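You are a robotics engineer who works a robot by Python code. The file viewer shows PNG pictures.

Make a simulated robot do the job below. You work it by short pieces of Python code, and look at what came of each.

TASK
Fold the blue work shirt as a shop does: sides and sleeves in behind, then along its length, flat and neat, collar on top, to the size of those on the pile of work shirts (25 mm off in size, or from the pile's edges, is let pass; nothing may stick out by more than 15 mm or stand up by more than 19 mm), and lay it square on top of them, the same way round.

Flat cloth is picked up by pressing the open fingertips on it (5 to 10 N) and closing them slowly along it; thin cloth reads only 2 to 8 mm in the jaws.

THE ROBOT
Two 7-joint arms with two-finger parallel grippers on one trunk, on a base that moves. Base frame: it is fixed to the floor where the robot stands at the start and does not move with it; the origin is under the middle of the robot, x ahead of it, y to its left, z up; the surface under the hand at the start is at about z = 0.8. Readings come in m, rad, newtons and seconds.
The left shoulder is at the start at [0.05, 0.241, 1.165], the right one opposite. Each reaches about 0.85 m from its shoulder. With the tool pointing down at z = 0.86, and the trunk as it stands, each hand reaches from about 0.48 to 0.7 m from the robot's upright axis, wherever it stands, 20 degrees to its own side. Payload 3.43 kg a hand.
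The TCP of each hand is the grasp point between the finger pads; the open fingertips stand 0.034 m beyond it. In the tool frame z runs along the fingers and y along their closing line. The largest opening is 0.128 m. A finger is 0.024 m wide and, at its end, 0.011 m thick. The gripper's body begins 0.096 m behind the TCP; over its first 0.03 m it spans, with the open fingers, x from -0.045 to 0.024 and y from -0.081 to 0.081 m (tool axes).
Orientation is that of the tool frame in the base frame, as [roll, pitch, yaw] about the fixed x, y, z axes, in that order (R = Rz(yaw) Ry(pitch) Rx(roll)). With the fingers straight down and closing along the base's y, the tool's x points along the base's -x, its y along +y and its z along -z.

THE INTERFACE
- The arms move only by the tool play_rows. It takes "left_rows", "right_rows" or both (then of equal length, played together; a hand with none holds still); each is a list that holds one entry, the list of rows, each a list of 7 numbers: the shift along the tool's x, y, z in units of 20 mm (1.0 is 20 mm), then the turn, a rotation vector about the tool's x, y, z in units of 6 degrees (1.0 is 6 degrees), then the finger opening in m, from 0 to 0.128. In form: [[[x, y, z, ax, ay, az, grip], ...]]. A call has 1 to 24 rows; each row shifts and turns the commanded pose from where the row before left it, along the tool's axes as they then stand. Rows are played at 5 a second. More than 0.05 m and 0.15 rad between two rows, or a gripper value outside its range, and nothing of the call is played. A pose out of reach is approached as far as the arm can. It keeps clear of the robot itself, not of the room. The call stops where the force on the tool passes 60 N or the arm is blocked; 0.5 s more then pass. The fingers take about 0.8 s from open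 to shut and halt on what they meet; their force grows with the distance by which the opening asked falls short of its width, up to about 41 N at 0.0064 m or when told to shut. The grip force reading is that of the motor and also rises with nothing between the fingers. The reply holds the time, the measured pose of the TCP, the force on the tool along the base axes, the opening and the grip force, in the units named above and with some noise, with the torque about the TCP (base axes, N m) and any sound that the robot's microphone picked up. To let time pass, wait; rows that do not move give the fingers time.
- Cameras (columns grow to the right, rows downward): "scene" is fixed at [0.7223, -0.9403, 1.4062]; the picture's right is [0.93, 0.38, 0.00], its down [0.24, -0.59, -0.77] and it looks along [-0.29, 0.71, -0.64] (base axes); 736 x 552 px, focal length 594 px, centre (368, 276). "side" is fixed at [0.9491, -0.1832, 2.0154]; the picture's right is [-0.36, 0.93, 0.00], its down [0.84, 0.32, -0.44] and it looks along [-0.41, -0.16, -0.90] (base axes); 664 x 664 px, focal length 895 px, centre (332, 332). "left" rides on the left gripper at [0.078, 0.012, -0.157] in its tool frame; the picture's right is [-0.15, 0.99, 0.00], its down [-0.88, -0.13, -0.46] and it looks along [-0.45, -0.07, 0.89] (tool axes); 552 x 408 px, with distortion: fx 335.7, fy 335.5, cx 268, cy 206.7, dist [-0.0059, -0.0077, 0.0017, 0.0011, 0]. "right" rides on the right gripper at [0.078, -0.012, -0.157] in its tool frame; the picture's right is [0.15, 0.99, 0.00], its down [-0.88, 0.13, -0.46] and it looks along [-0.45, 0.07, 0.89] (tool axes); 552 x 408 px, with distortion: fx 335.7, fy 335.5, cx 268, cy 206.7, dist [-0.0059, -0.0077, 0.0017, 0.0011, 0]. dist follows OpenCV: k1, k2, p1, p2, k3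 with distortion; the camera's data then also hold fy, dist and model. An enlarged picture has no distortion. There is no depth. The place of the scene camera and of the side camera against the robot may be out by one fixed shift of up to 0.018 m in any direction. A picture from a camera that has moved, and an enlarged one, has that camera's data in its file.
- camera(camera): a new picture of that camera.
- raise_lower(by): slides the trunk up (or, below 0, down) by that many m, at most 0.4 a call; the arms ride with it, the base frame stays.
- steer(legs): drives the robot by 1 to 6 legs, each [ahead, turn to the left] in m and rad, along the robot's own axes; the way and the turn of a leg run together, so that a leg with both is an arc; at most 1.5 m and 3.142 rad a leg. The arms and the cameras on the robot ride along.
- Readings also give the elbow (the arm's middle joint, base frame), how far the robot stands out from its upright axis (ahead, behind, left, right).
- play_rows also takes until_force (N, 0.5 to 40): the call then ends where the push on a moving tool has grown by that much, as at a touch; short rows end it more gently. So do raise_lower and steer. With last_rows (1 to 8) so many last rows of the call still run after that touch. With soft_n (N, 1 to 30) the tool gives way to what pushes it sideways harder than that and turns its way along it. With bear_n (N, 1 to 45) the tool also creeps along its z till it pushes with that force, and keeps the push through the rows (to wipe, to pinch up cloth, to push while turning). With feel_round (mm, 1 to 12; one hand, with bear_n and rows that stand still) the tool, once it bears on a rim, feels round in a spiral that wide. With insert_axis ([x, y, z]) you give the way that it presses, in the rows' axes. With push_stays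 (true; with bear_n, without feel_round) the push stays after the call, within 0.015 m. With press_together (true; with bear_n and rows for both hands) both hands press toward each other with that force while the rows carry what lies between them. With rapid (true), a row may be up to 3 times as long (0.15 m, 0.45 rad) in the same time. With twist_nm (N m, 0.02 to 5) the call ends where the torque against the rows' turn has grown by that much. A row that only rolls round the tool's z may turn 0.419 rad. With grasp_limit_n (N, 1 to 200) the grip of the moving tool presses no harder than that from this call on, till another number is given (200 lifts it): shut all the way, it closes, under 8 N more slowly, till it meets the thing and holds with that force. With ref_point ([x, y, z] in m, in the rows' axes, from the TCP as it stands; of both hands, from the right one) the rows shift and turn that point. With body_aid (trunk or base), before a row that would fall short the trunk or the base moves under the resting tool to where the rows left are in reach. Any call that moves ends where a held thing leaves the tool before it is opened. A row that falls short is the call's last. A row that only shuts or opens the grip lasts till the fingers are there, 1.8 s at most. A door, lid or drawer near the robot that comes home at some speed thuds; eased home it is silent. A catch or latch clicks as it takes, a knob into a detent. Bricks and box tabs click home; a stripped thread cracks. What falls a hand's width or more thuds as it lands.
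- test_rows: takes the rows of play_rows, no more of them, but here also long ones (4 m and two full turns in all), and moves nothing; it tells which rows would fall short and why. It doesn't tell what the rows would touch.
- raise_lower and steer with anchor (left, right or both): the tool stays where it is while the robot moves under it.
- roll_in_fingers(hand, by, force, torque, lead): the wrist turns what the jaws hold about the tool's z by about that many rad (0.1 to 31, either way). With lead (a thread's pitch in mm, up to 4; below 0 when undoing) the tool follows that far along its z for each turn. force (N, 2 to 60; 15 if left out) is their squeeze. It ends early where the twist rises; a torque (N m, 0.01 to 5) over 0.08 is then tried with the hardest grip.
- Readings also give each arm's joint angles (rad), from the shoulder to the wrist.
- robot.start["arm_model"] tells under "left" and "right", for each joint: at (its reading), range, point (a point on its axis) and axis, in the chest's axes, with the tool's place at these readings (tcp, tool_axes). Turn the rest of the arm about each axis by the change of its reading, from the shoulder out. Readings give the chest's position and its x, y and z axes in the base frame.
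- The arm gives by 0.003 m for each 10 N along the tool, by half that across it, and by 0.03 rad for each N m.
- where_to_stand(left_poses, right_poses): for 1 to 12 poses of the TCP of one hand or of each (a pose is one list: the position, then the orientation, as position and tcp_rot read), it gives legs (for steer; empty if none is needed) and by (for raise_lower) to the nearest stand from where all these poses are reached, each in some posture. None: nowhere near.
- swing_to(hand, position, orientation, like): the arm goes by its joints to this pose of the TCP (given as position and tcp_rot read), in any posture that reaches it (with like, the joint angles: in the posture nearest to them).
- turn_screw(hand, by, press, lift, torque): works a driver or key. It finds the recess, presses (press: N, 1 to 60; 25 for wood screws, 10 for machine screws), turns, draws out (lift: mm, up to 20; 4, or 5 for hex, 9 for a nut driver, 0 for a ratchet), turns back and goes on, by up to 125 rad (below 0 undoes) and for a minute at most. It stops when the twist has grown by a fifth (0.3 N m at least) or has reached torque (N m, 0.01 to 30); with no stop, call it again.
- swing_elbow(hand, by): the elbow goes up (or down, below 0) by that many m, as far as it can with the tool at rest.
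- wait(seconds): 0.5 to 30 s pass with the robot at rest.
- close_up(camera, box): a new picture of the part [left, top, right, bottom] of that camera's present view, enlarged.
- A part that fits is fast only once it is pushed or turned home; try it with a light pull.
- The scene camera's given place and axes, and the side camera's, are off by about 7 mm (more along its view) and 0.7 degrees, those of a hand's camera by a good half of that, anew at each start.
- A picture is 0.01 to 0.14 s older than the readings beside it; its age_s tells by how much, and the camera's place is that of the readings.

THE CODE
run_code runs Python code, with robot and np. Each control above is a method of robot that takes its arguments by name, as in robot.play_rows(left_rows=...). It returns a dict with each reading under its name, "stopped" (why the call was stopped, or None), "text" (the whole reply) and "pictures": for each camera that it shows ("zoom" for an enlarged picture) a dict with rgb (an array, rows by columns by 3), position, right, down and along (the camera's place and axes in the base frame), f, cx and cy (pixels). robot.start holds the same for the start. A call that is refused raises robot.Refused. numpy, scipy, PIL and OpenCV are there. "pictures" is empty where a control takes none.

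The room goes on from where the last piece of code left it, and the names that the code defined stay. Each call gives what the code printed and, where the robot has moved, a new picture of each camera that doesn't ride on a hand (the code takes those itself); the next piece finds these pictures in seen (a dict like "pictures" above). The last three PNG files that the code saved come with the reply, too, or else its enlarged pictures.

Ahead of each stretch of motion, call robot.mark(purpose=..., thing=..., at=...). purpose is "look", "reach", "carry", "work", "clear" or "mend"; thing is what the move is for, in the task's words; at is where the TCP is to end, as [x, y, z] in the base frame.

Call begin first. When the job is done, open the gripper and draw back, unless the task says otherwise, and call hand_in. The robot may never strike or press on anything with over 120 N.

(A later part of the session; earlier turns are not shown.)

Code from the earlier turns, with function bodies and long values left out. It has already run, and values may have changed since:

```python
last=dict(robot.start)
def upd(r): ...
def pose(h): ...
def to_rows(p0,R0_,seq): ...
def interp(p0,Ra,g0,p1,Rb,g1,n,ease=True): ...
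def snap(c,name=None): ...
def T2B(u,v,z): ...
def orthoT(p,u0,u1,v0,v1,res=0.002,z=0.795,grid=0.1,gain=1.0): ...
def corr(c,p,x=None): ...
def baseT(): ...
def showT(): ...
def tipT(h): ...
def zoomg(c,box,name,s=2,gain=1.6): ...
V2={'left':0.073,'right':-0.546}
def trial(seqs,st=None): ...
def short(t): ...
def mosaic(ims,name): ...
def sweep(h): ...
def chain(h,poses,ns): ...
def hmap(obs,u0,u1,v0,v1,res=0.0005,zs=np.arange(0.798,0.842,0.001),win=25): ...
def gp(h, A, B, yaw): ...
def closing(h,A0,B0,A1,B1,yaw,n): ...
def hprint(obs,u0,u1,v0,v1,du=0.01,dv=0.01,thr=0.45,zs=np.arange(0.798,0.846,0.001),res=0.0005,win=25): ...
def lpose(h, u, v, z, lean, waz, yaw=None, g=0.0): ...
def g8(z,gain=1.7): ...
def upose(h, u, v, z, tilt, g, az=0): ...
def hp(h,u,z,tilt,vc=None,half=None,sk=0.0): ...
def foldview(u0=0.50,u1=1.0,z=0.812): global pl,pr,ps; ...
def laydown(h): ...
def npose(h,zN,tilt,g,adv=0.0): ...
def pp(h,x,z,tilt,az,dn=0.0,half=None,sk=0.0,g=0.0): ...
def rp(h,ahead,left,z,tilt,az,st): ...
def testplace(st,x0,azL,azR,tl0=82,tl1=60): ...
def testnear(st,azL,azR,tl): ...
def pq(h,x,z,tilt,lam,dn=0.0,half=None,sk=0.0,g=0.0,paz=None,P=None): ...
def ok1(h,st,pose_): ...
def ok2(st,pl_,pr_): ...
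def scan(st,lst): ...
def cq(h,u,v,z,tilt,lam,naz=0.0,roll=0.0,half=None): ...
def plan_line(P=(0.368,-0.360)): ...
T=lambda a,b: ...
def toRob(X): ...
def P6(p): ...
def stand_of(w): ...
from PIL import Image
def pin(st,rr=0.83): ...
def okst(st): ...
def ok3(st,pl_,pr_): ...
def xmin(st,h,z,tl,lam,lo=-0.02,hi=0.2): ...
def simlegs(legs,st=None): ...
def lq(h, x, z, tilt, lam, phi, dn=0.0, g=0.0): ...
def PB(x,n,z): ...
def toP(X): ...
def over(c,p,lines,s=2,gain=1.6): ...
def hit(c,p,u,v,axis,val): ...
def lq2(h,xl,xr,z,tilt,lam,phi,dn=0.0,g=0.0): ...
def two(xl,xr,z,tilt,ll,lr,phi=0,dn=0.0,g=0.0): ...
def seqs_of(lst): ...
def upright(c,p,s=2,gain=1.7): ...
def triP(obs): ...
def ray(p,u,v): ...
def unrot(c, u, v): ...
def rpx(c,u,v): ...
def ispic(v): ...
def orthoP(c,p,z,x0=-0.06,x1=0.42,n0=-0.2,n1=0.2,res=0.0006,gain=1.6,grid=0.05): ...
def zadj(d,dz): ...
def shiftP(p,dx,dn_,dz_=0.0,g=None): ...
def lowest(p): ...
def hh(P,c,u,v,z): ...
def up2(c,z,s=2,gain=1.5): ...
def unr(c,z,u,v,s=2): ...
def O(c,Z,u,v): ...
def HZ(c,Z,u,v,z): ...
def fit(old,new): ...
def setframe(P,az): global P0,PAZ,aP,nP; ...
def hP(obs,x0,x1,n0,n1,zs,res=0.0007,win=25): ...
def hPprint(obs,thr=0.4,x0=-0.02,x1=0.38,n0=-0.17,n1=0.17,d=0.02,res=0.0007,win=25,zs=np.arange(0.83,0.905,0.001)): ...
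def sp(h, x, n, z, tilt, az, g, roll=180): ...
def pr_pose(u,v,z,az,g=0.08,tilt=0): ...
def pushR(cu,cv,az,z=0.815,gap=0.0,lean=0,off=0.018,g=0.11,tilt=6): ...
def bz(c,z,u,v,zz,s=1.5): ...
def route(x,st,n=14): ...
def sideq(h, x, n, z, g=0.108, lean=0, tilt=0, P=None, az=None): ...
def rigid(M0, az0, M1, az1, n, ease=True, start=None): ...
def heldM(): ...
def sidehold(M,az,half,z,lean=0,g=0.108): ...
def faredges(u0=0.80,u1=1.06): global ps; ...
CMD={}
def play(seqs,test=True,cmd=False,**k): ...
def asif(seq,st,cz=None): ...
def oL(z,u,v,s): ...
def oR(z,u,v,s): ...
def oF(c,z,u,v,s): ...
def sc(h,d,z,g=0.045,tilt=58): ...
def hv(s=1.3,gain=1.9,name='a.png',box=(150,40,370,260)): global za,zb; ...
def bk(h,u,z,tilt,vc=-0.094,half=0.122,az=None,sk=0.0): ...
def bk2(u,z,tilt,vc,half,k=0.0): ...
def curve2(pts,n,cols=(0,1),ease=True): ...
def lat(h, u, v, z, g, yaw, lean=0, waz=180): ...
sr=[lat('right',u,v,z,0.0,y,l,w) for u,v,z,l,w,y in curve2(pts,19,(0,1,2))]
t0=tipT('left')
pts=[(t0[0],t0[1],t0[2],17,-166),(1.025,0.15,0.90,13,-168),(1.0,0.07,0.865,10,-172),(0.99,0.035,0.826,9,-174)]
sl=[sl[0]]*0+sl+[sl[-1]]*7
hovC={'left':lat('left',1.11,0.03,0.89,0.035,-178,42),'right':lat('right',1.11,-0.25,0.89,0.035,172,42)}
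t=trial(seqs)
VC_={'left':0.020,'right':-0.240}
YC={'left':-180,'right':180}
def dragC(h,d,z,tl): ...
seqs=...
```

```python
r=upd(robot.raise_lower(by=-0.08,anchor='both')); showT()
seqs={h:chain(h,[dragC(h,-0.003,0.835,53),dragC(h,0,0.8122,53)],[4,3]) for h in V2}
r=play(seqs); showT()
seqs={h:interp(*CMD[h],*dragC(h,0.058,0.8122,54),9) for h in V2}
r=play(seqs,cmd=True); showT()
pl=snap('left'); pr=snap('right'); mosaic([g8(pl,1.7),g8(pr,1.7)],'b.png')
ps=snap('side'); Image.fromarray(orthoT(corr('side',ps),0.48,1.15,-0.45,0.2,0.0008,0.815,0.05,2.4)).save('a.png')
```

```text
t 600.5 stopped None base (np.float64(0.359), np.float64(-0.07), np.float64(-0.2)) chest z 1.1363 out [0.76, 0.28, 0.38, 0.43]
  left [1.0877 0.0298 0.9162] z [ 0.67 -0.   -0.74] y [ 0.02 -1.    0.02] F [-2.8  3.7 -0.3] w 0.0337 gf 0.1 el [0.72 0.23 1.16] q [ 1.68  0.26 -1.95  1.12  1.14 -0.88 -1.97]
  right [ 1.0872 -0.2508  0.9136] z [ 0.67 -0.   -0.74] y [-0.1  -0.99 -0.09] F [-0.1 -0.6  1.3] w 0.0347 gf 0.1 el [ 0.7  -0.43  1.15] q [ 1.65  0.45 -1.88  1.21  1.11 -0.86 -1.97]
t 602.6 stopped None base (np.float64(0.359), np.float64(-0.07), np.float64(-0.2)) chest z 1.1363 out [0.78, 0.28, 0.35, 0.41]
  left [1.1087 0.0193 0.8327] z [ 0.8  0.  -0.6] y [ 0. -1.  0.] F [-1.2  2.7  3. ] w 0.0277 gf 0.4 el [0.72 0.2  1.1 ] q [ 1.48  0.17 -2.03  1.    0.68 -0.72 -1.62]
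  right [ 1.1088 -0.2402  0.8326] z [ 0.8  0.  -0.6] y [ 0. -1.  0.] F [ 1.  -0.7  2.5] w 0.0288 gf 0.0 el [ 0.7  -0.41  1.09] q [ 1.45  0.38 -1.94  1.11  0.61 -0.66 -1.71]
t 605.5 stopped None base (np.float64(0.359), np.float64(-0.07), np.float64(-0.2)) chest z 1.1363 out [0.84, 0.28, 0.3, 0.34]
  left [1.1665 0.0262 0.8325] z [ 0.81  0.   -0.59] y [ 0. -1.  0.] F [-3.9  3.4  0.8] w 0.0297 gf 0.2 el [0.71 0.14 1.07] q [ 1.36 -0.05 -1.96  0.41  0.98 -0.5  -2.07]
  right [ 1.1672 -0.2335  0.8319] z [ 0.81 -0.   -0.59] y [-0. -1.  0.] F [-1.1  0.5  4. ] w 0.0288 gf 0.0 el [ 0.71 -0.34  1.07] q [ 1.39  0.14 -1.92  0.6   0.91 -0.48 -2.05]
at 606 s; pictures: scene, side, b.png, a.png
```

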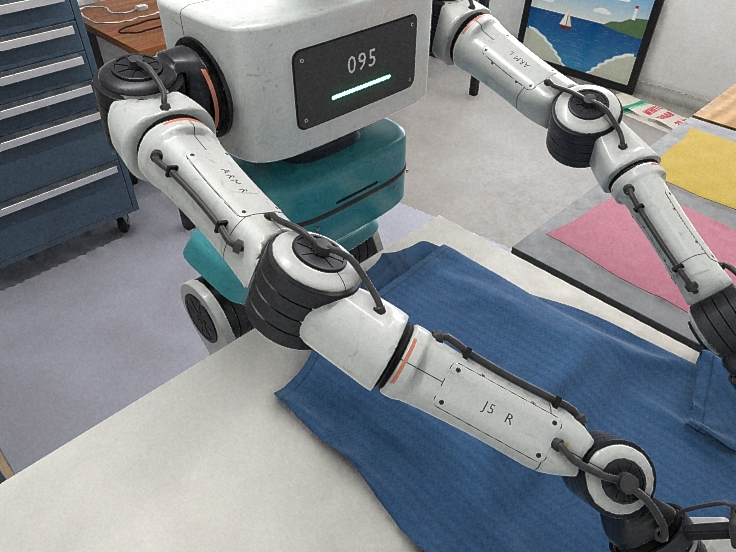

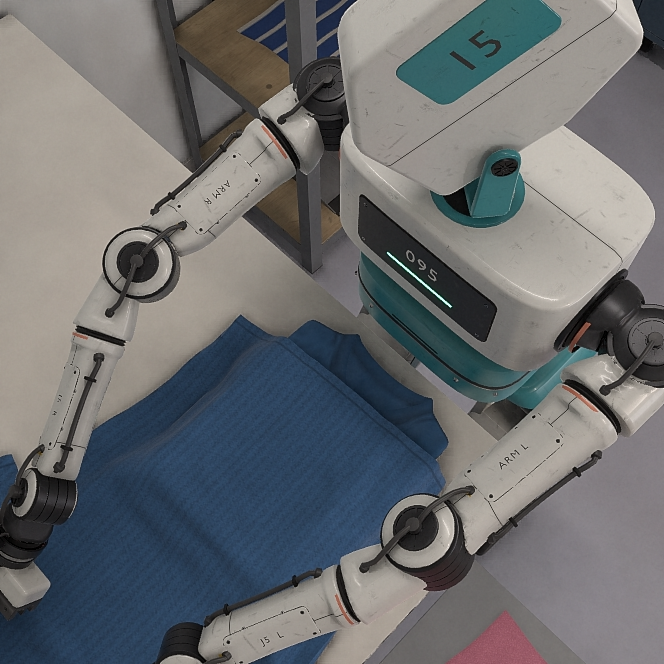

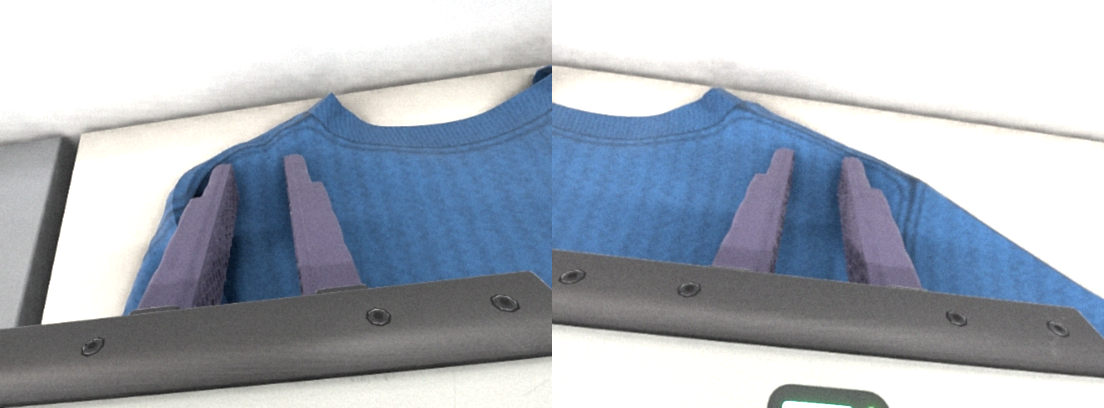

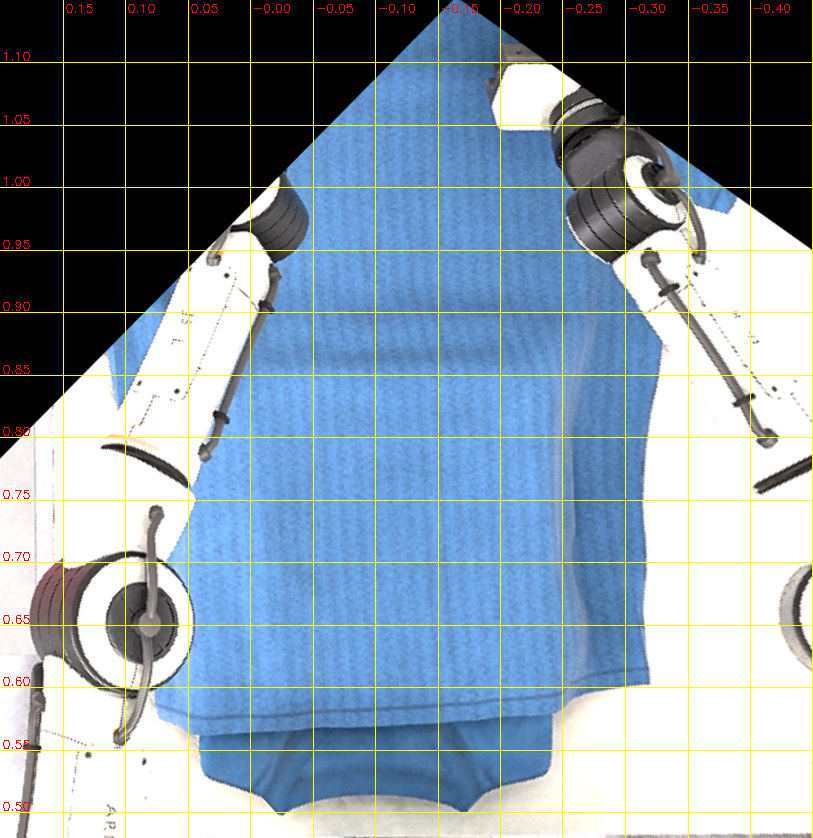

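```python
hovS={'left':lat('left',1.03,0.10,0.93,0.045,-168,14),'right':lat('right',1.08,-0.45,0.875,0.05,168,24)}
seqs={h:chain(h,[dragC(h,0.055,0.845,52),hovS[h]],[3,10]) for h in V2}
t=trial(seqs); print(short(t))
if t.startswith('every'):
    robot.mark(purpose='reach',thing='right sleeve of the blue work shirt',at=hovS['right'][0].tolist())
    r=play(seqs); showT()
    pl=snap('left'); pr=snap('right'); mosaic([g8(pl,1.7),g8(pr,1.7)],'b.png')
    mosaic([orthoT(corr('left',pl),0.92,1.27,-0.15,0.2,0.0005,0.81,0.05,1.8),orthoT(corr('right',pr),0.92,1.27,-0.52,-0.2,0.0005,0.805,0.05,1.8)],'a.png')
```

```text
every row is in reach
t 609.8 stopped None base (np.float64(0.359), np.float64(-0.07), np.float64(-0.2)) chest z 1.1412 out [0.74, 0.28, 0.4, 0.47]
  left [1.0214 0.0999 0.9611] z [ 0.25 -0.   -0.97] y [ 0.2  -0.98  0.05] F [-1.8  2.6  0.8] w 0.0457 gf 0.1 el [0.71 0.26 1.19] q [ 1.75  0.35 -1.76  0.98  1.63 -1.35 -2.3 ]
  right [ 1.0659 -0.4498  0.905 ] z [ 0.4   0.   -0.91] y [-0.19 -0.98 -0.08] F [ 0.9 -0.1  1.6] w 0.0499 gf 0.0 el [ 0.67 -0.48  1.15] q [ 1.6   0.63 -1.74  0.81  1.62 -1.07 -2.74]
at 610 s; pictures: scene, side, b.png, a.png
```

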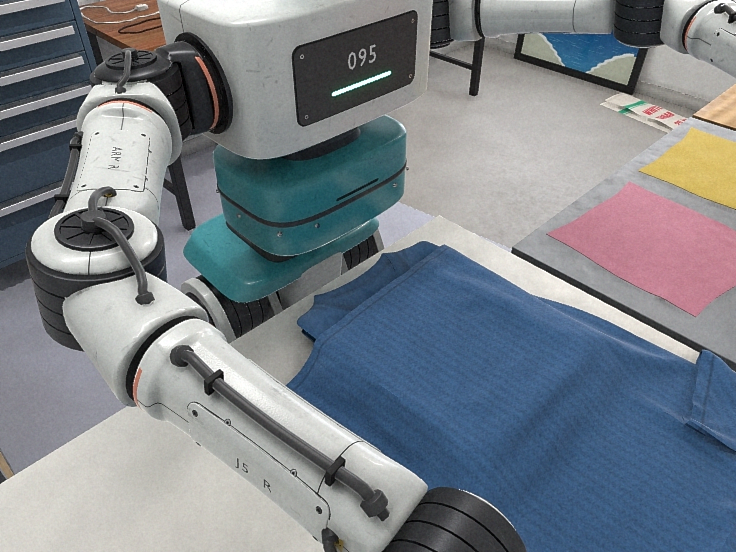

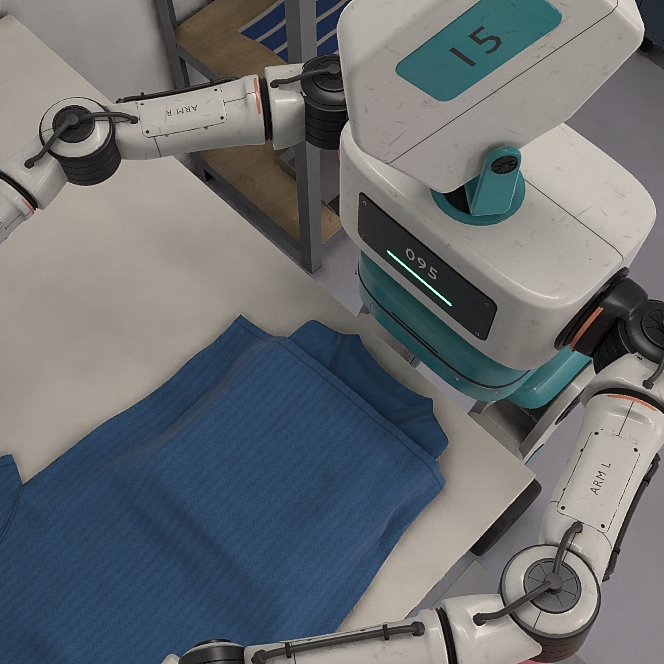

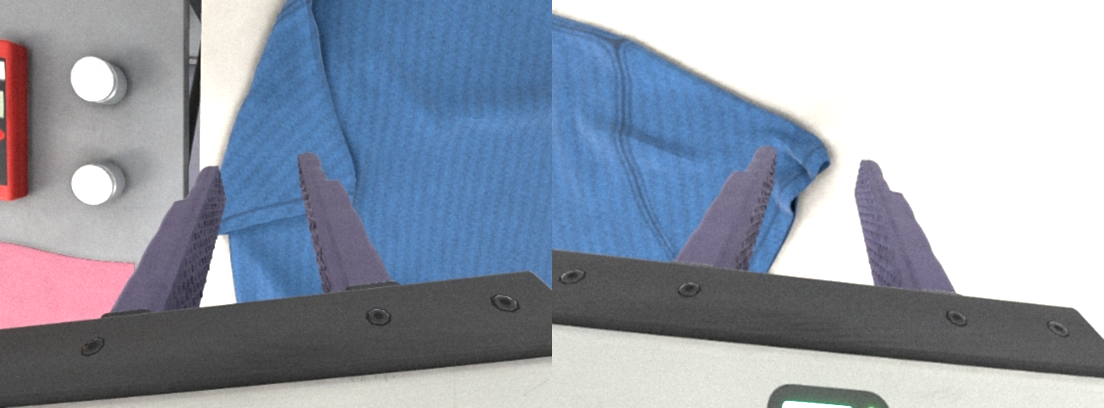

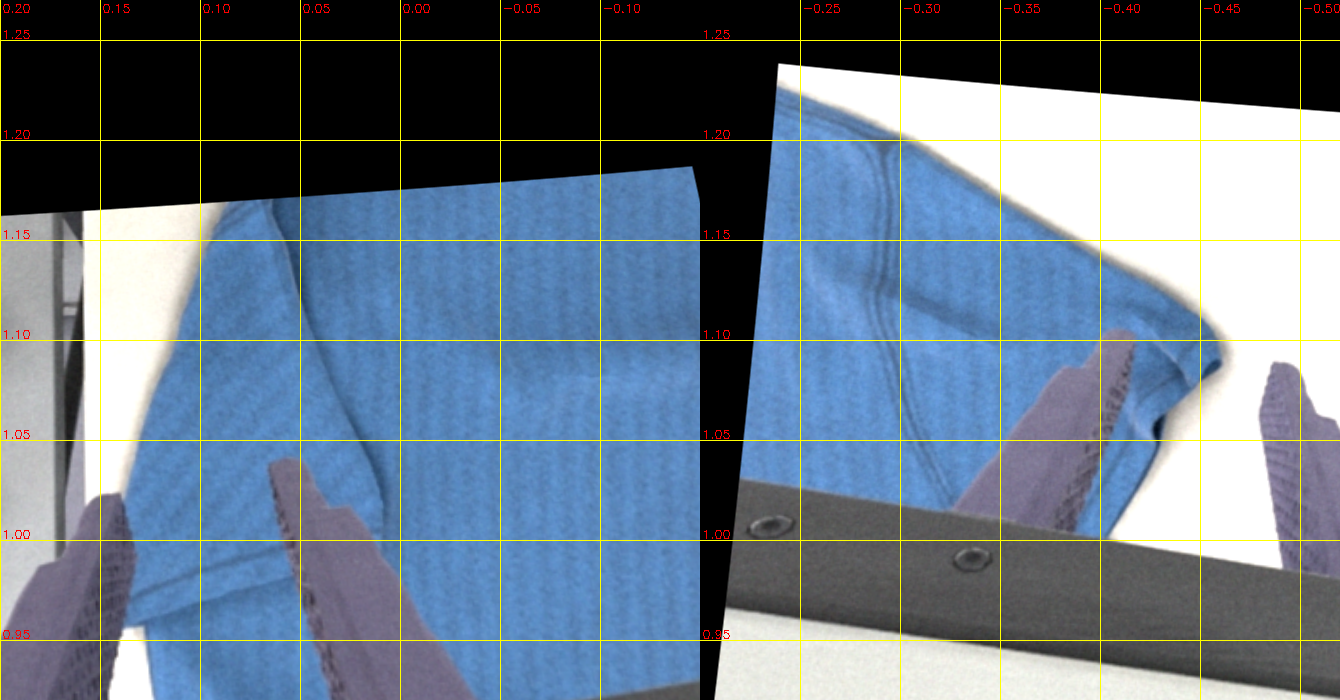

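```python
h='right'
def rt(v,z,g): return lat(h,1.097,v,z,g,172,26)
s=chain(h,[rt(-0.448,0.8088,0.04)],[5])+[rt(-0.447,0.8088,g) for g in(0.031,0.022,0.013)]+[rt(-0.447,0.8095,0.0)]*4
r=play({h:s},grasp_limit_n=14); print(last['right_grip_width'],last['right_grasp_force'],tipT(h))
pts=[(1.097,-0.447,0.8095,26,180,172),(1.075,-0.42,0.85,23,180,172),(1.02,-0.33,0.875,17,184,172),(0.995,-0.23,0.868,15,190,170),(1.0,-0.17,0.856,17,195,168)]
s=[lat(h,u,v,z,0.0,y,l,w) for u,v,z,l,w,y in curve2(pts,14,(0,1,2))]
robot.mark(purpose='work',thing='right sleeve of the blue work shirt',at=T2B(1.07,-0.005,0.85).tolist())
r=play({h:s}); showT()
pl=snap('left'); pr=snap('right'); mosaic([g8(pl,1.7),g8(pr,1.7)],'b.png')
ps=snap('side'); Image.fromarray(orthoT(corr('side',ps),0.48,1.15,-0.45,0.2,0.0008,0.815,0.05,2.4)).save('a.png')
```

```text
0.0031 14.9 [ 1.0971126  -0.44695077  0.80978223]
t 617.7 stopped None base (np.float64(0.359), np.float64(-0.07), np.float64(-0.2)) chest z 1.1388 out [0.71, 0.28, 0.4, 0.39]
  left [1.0214 0.1    0.9611] z [ 0.25 -0.   -0.97] y [ 0.2  -0.98  0.05] F [-2.   2.5  0.8] w 0.0457 gf 0.1 el [0.71 0.26 1.19] q [ 1.75  0.35 -1.76  0.98  1.63 -1.36 -2.31]
  right [ 0.9907 -0.1727  0.8891] z [ 0.28  0.08 -0.96] y [-0.19 -0.97 -0.13] F [1.5 1.3 0.8] w 0.0031 gf 14.0 el [ 0.71 -0.4   1.16] q [ 1.64  0.34 -1.78  1.19  1.54 -1.18 -2.05]
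at 618 s; pictures: scene, side, b.png, a.png
```

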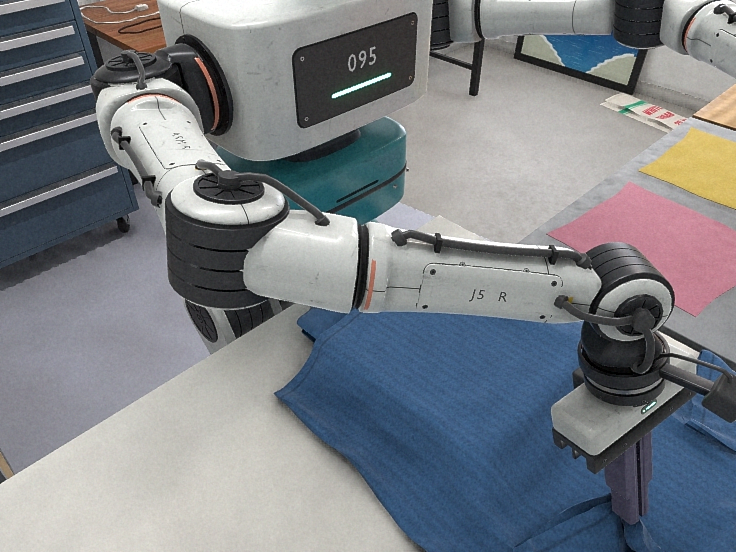

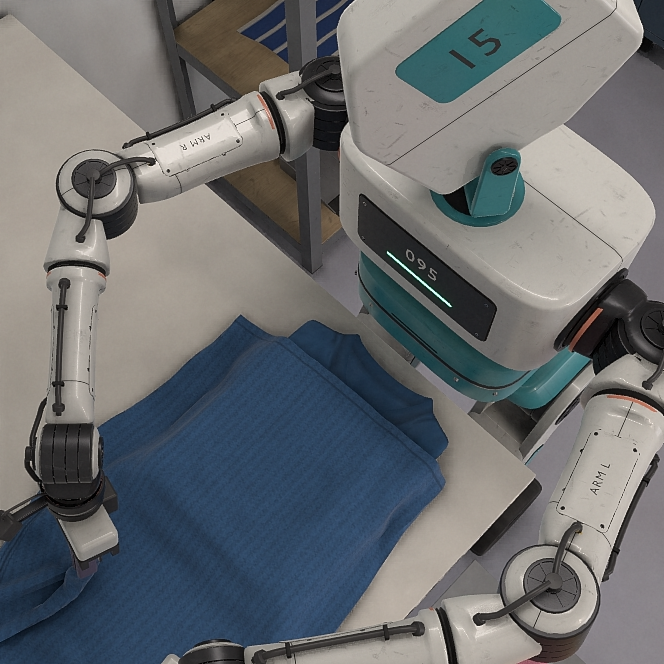

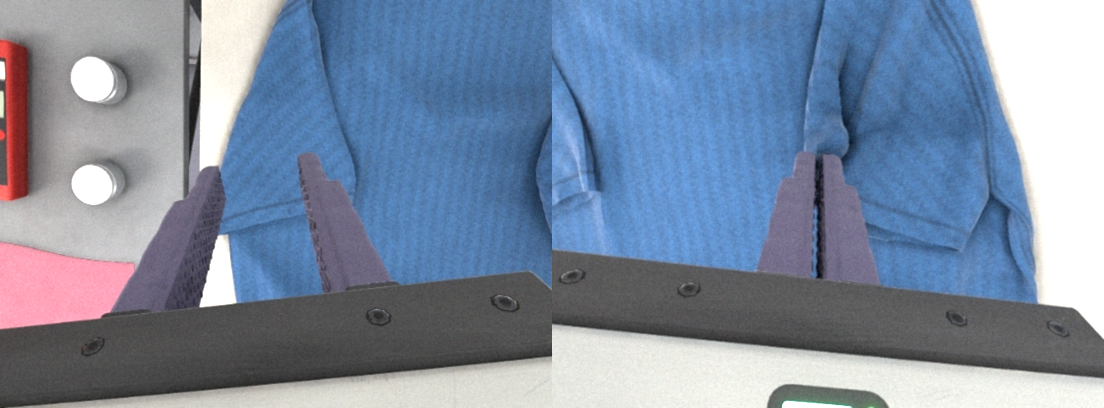

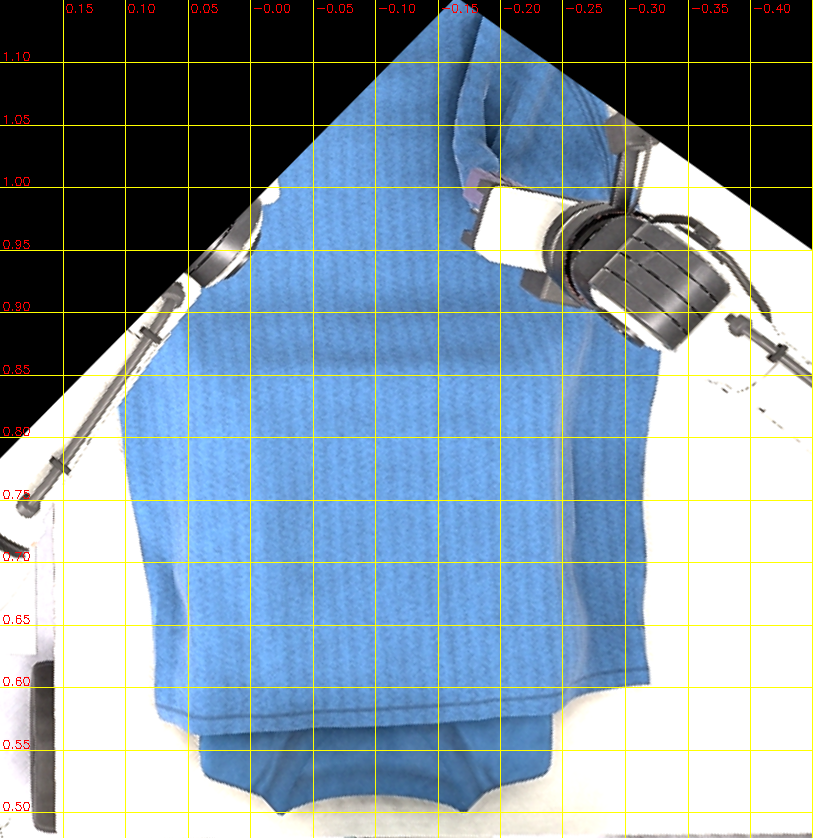

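```python
pts=[(1.0,-0.17,0.856,17,195,168),(1.02,-0.11,0.858,22,199,166),(1.052,-0.06,0.852,28,202,163),(1.082,-0.022,0.836,33,204,160)]
s=[lat(h,u,v,z,0.0,y,l,w) for u,v,z,l,w,y in curve2(pts,12,(0,1,2))]
sl=chain('left',[lat('left',1.04,0.13,0.95,0.045,-150,16,165)],[6]); sl+=[sl[-1]]*6
r=play({h:s,'left':sl}); showT()
pl=snap('left'); pr=snap('right'); mosaic([g8(pl,1.7),g8(pr,1.7)],'b.png')
ps=snap('side'); mosaic([orthoT(corr('side',ps),0.8,1.27,-0.32,0.1,0.0006,0.812,0.05,2.4),orthoT(corr('right',pr),0.8,1.27,-0.32,0.1,0.0006,0.812,0.05,1.8)],'a.png')
z=zoomg('scene',[420,380,736,552],'c.png',s=1.6,gain=2.3)
```

```text
t 621.6 stopped None base (np.float64(0.359), np.float64(-0.07), np.float64(-0.2)) chest z 1.1376 out [0.73, 0.28, 0.42, 0.3]
  left [1.0311 0.1326 0.9823] z [ 0.26 -0.07 -0.96] y [ 0.48 -0.86  0.19] F [-3.1  0.  -0.9] w 0.0457 gf 0.0 el [0.7  0.28 1.19] q [ 1.76  0.43 -1.71  0.95  1.67 -1.36 -2.09]
  right [ 1.0653 -0.0292  0.865 ] z [ 0.5   0.22 -0.84] y [-0.24 -0.89 -0.38] F [ 0.6 -0.5  0.5] w 0.0031 gf 14.2 el [ 0.72 -0.27  1.11] q [ 1.49 -0.08 -1.74  0.67  1.41 -0.87 -1.94]
at 622 s; pictures: scene, side, b.png, a.png, c.png
```

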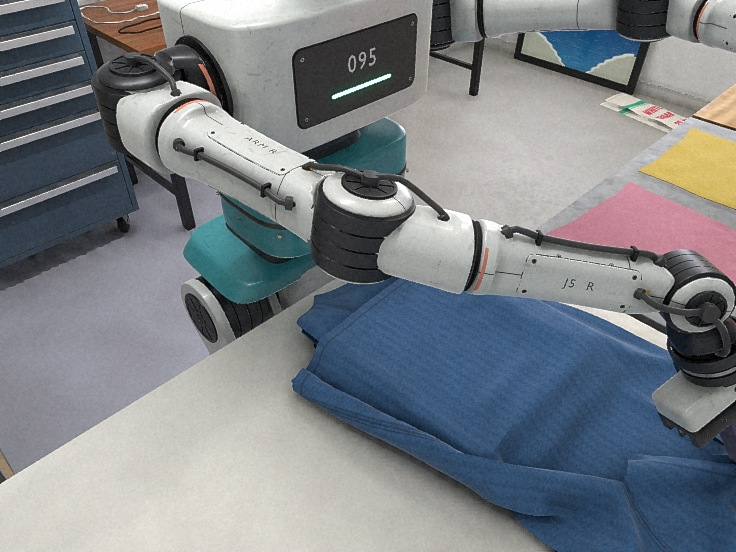

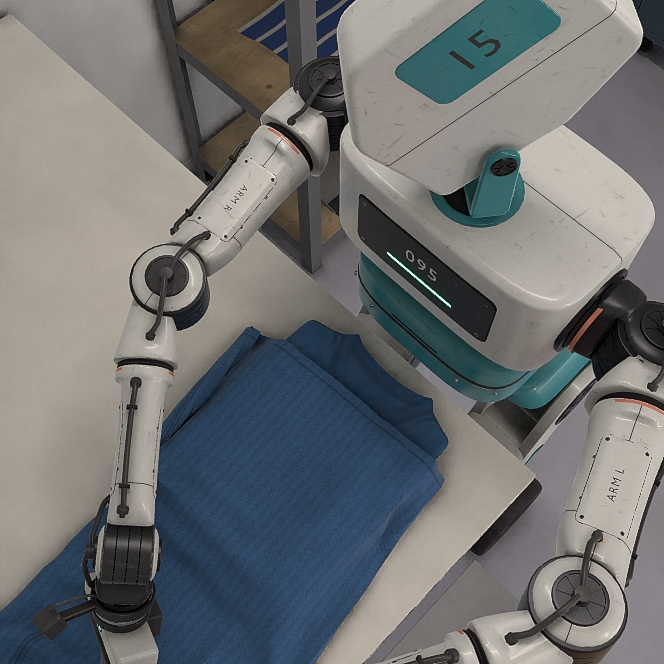

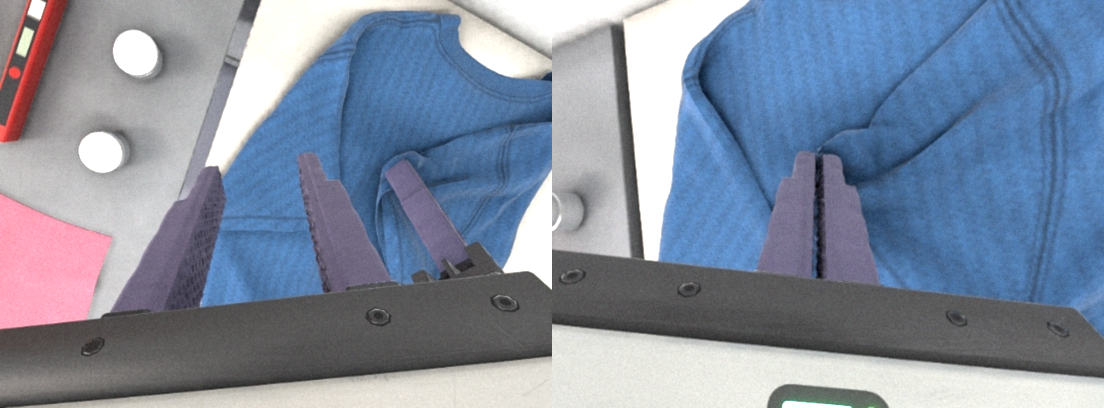

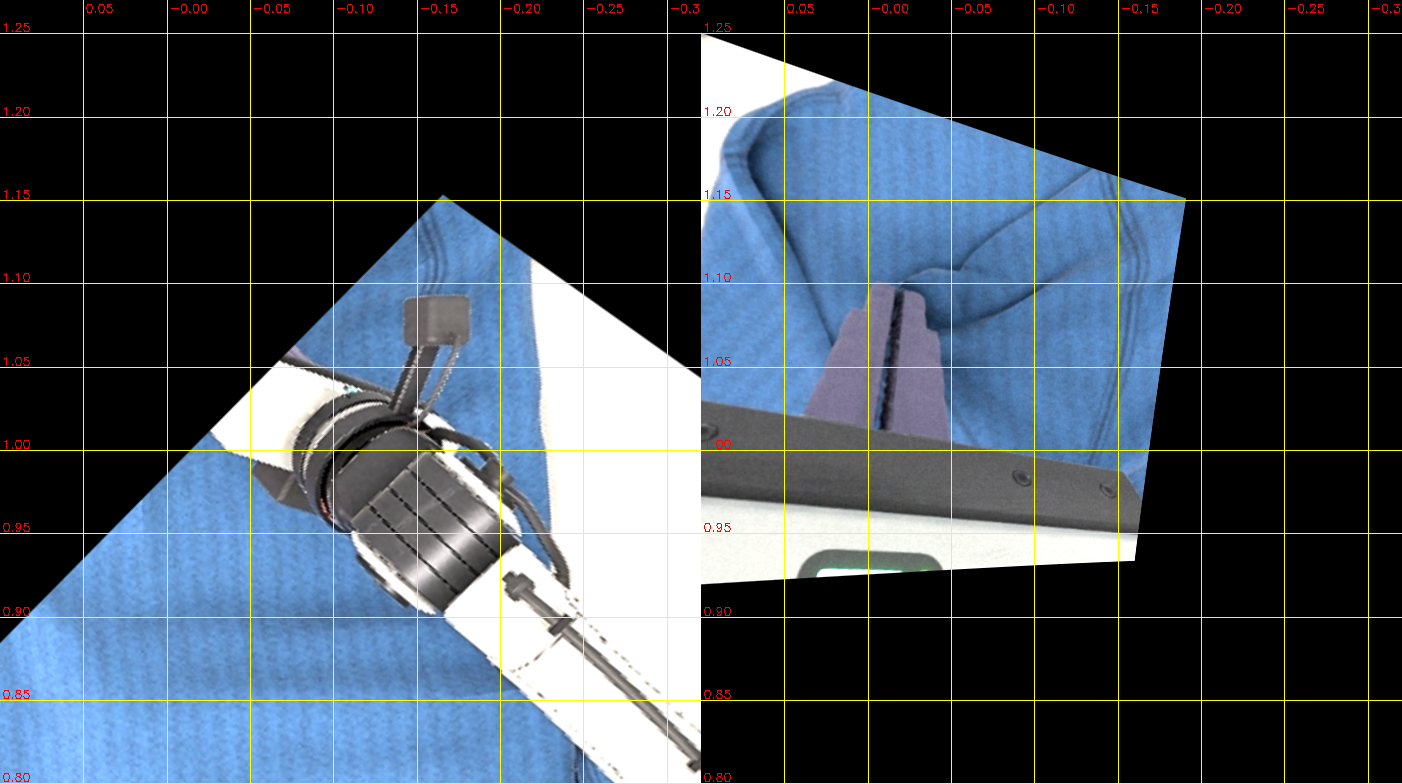

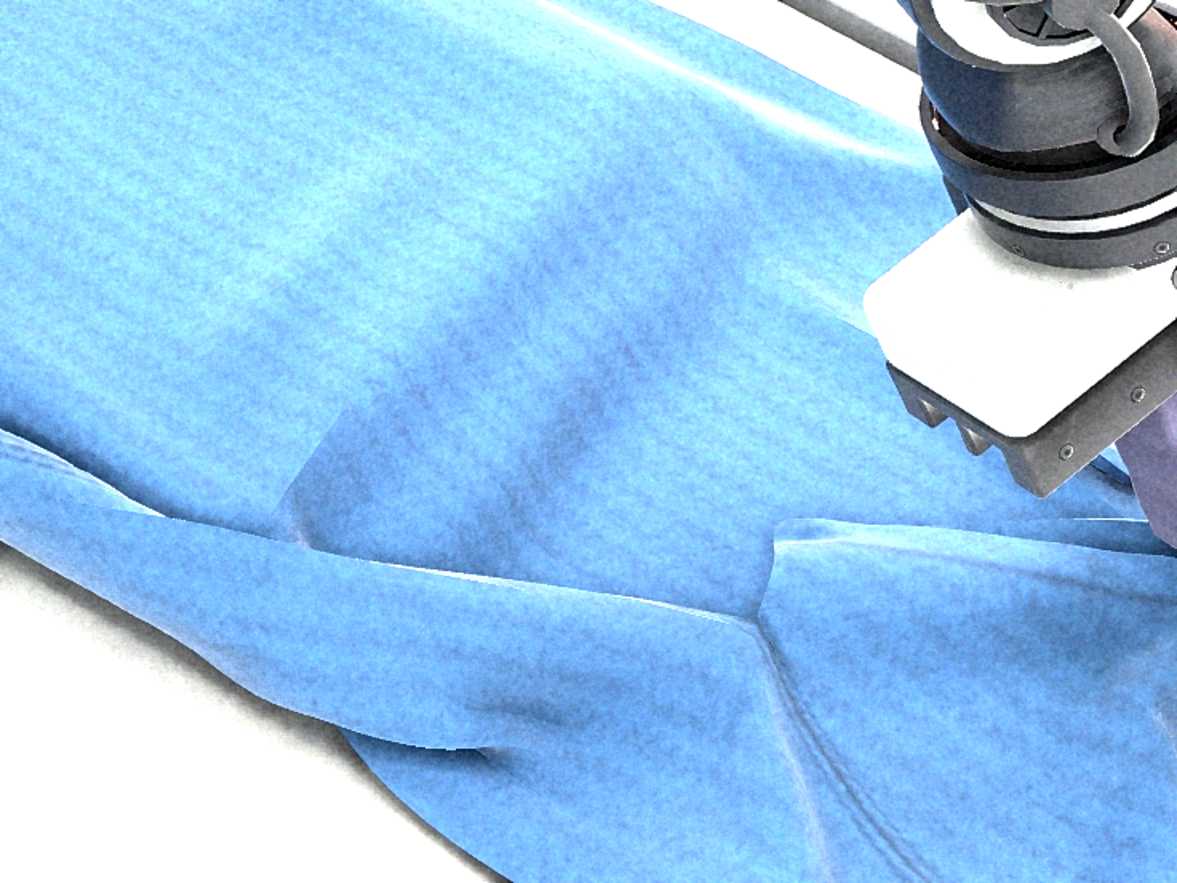

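```python
s=chain(h,[lat(h,1.068,0.002,0.822,0.0,160,35,205)],[5])
r=play({h:s}); 
pl=snap('left'); pr=snap('right')
a=orthoT(corr('left',pl),0.9,1.27,-0.26,0.16,0.0006,0.812,0.05,1.9); b=orthoT(corr('right',pr),0.9,1.27,-0.26,0.16,0.0006,0.812,0.05,1.9)
mosaic([a,b],'a.png'); showT()
```

```text
t 623.2 stopped None base (np.float64(0.359), np.float64(-0.07), np.float64(-0.2)) chest z 1.1404 out [0.72, 0.28, 0.42, 0.3]
  left [1.0311 0.1326 0.9821] z [ 0.26 -0.07 -0.96] y [ 0.48 -0.86  0.19] F [-3.   1.2 -0.3] w 0.0457 gf 0.1 el [0.7  0.28 1.19] q [ 1.76  0.43 -1.71  0.95  1.67 -1.35 -2.09]
  right [ 1.0511 -0.0064  0.8501] z [ 0.51  0.24 -0.82] y [-0.22 -0.89 -0.4 ] F [ 0.3 -0.3  1.3] w 0.0031 gf 14.3 el [ 0.72 -0.27  1.11] q [ 1.48 -0.09 -1.8   0.74  1.37 -0.81 -1.82]
at 623 s; pictures: scene, side, a.png
```

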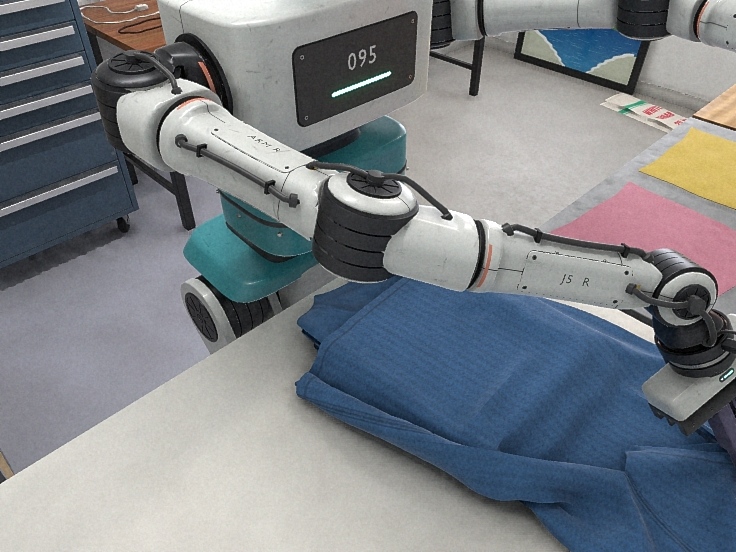

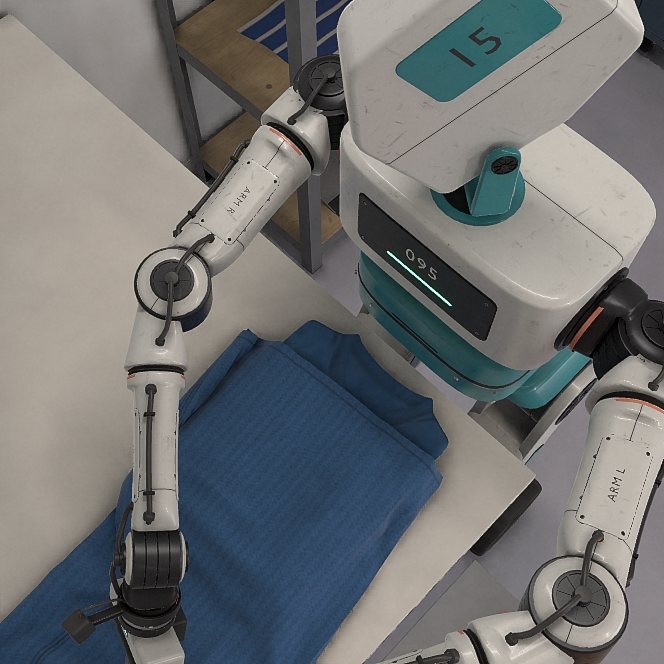

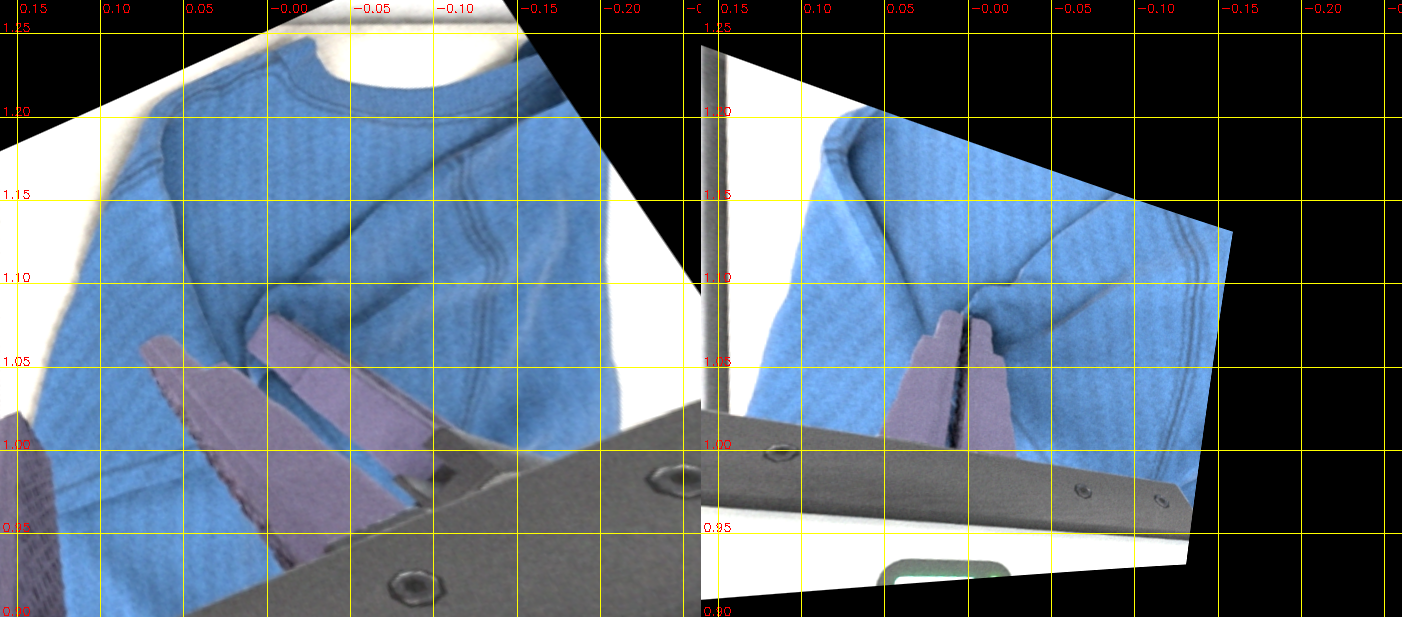

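```python
p,R=pose(h)
s=[(p,R,0.012),(p,R,0.018),(p+[0,0,0.005],R,0.02)]
s+=interp(*s[-1],p+[0,0,0.04],R,0.025,3); s+=interp(*s[-1],*lat(h,0.93,-0.27,0.96,0.045,150,8,190),10)
robot.mark(purpose='reach',thing='right hem corner of the blue work shirt',at=T2B(0.63,-0.28,0.85).tolist())
r=play({h:s}); showT()
pl=snap('left'); pr=snap('right'); ps=snap('side')
mosaic([orthoT(corr('left',pl),0.8,1.27,-0.30,0.16,0.0007,0.812,0.05,1.9),orthoT(corr('right',pr),0.8,1.27,-0.30,0.16,0.0007,0.812,0.05,1.9)],'a.png')
Image.fromarray(orthoT(corr('side',ps),0.48,1.15,-0.36,0.16,0.0007,0.82,0.05,2.4)).save('b.png')
z=zoomg('scene',[270,290,620,552],'c.png',s=1.6,gain=2.3)
```

```text
t 627.6 stopped None base (np.float64(0.359), np.float64(-0.07), np.float64(-0.2)) chest z 1.1387 out [0.71, 0.28, 0.42, 0.47]
  left [1.0312 0.1326 0.9822] z [ 0.26 -0.07 -0.96] y [ 0.48 -0.86  0.19] F [-2.8  1.4 -0.4] w 0.0457 gf 0.0 el [0.7  0.28 1.19] q [ 1.76  0.43 -1.71  0.95  1.67 -1.35 -2.09]
  right [ 0.9234 -0.2711  0.9919] z [ 0.14  0.03 -0.99] y [-0.49 -0.86 -0.09] F [-0.1 -0.   0.1] w 0.0439 gf 0.0 el [ 0.66 -0.48  1.21] q [ 1.87  0.62 -1.75  1.43  1.73 -1.48 -1.83]
at 628 s; pictures: scene, side, a.png, b.png, c.png
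```

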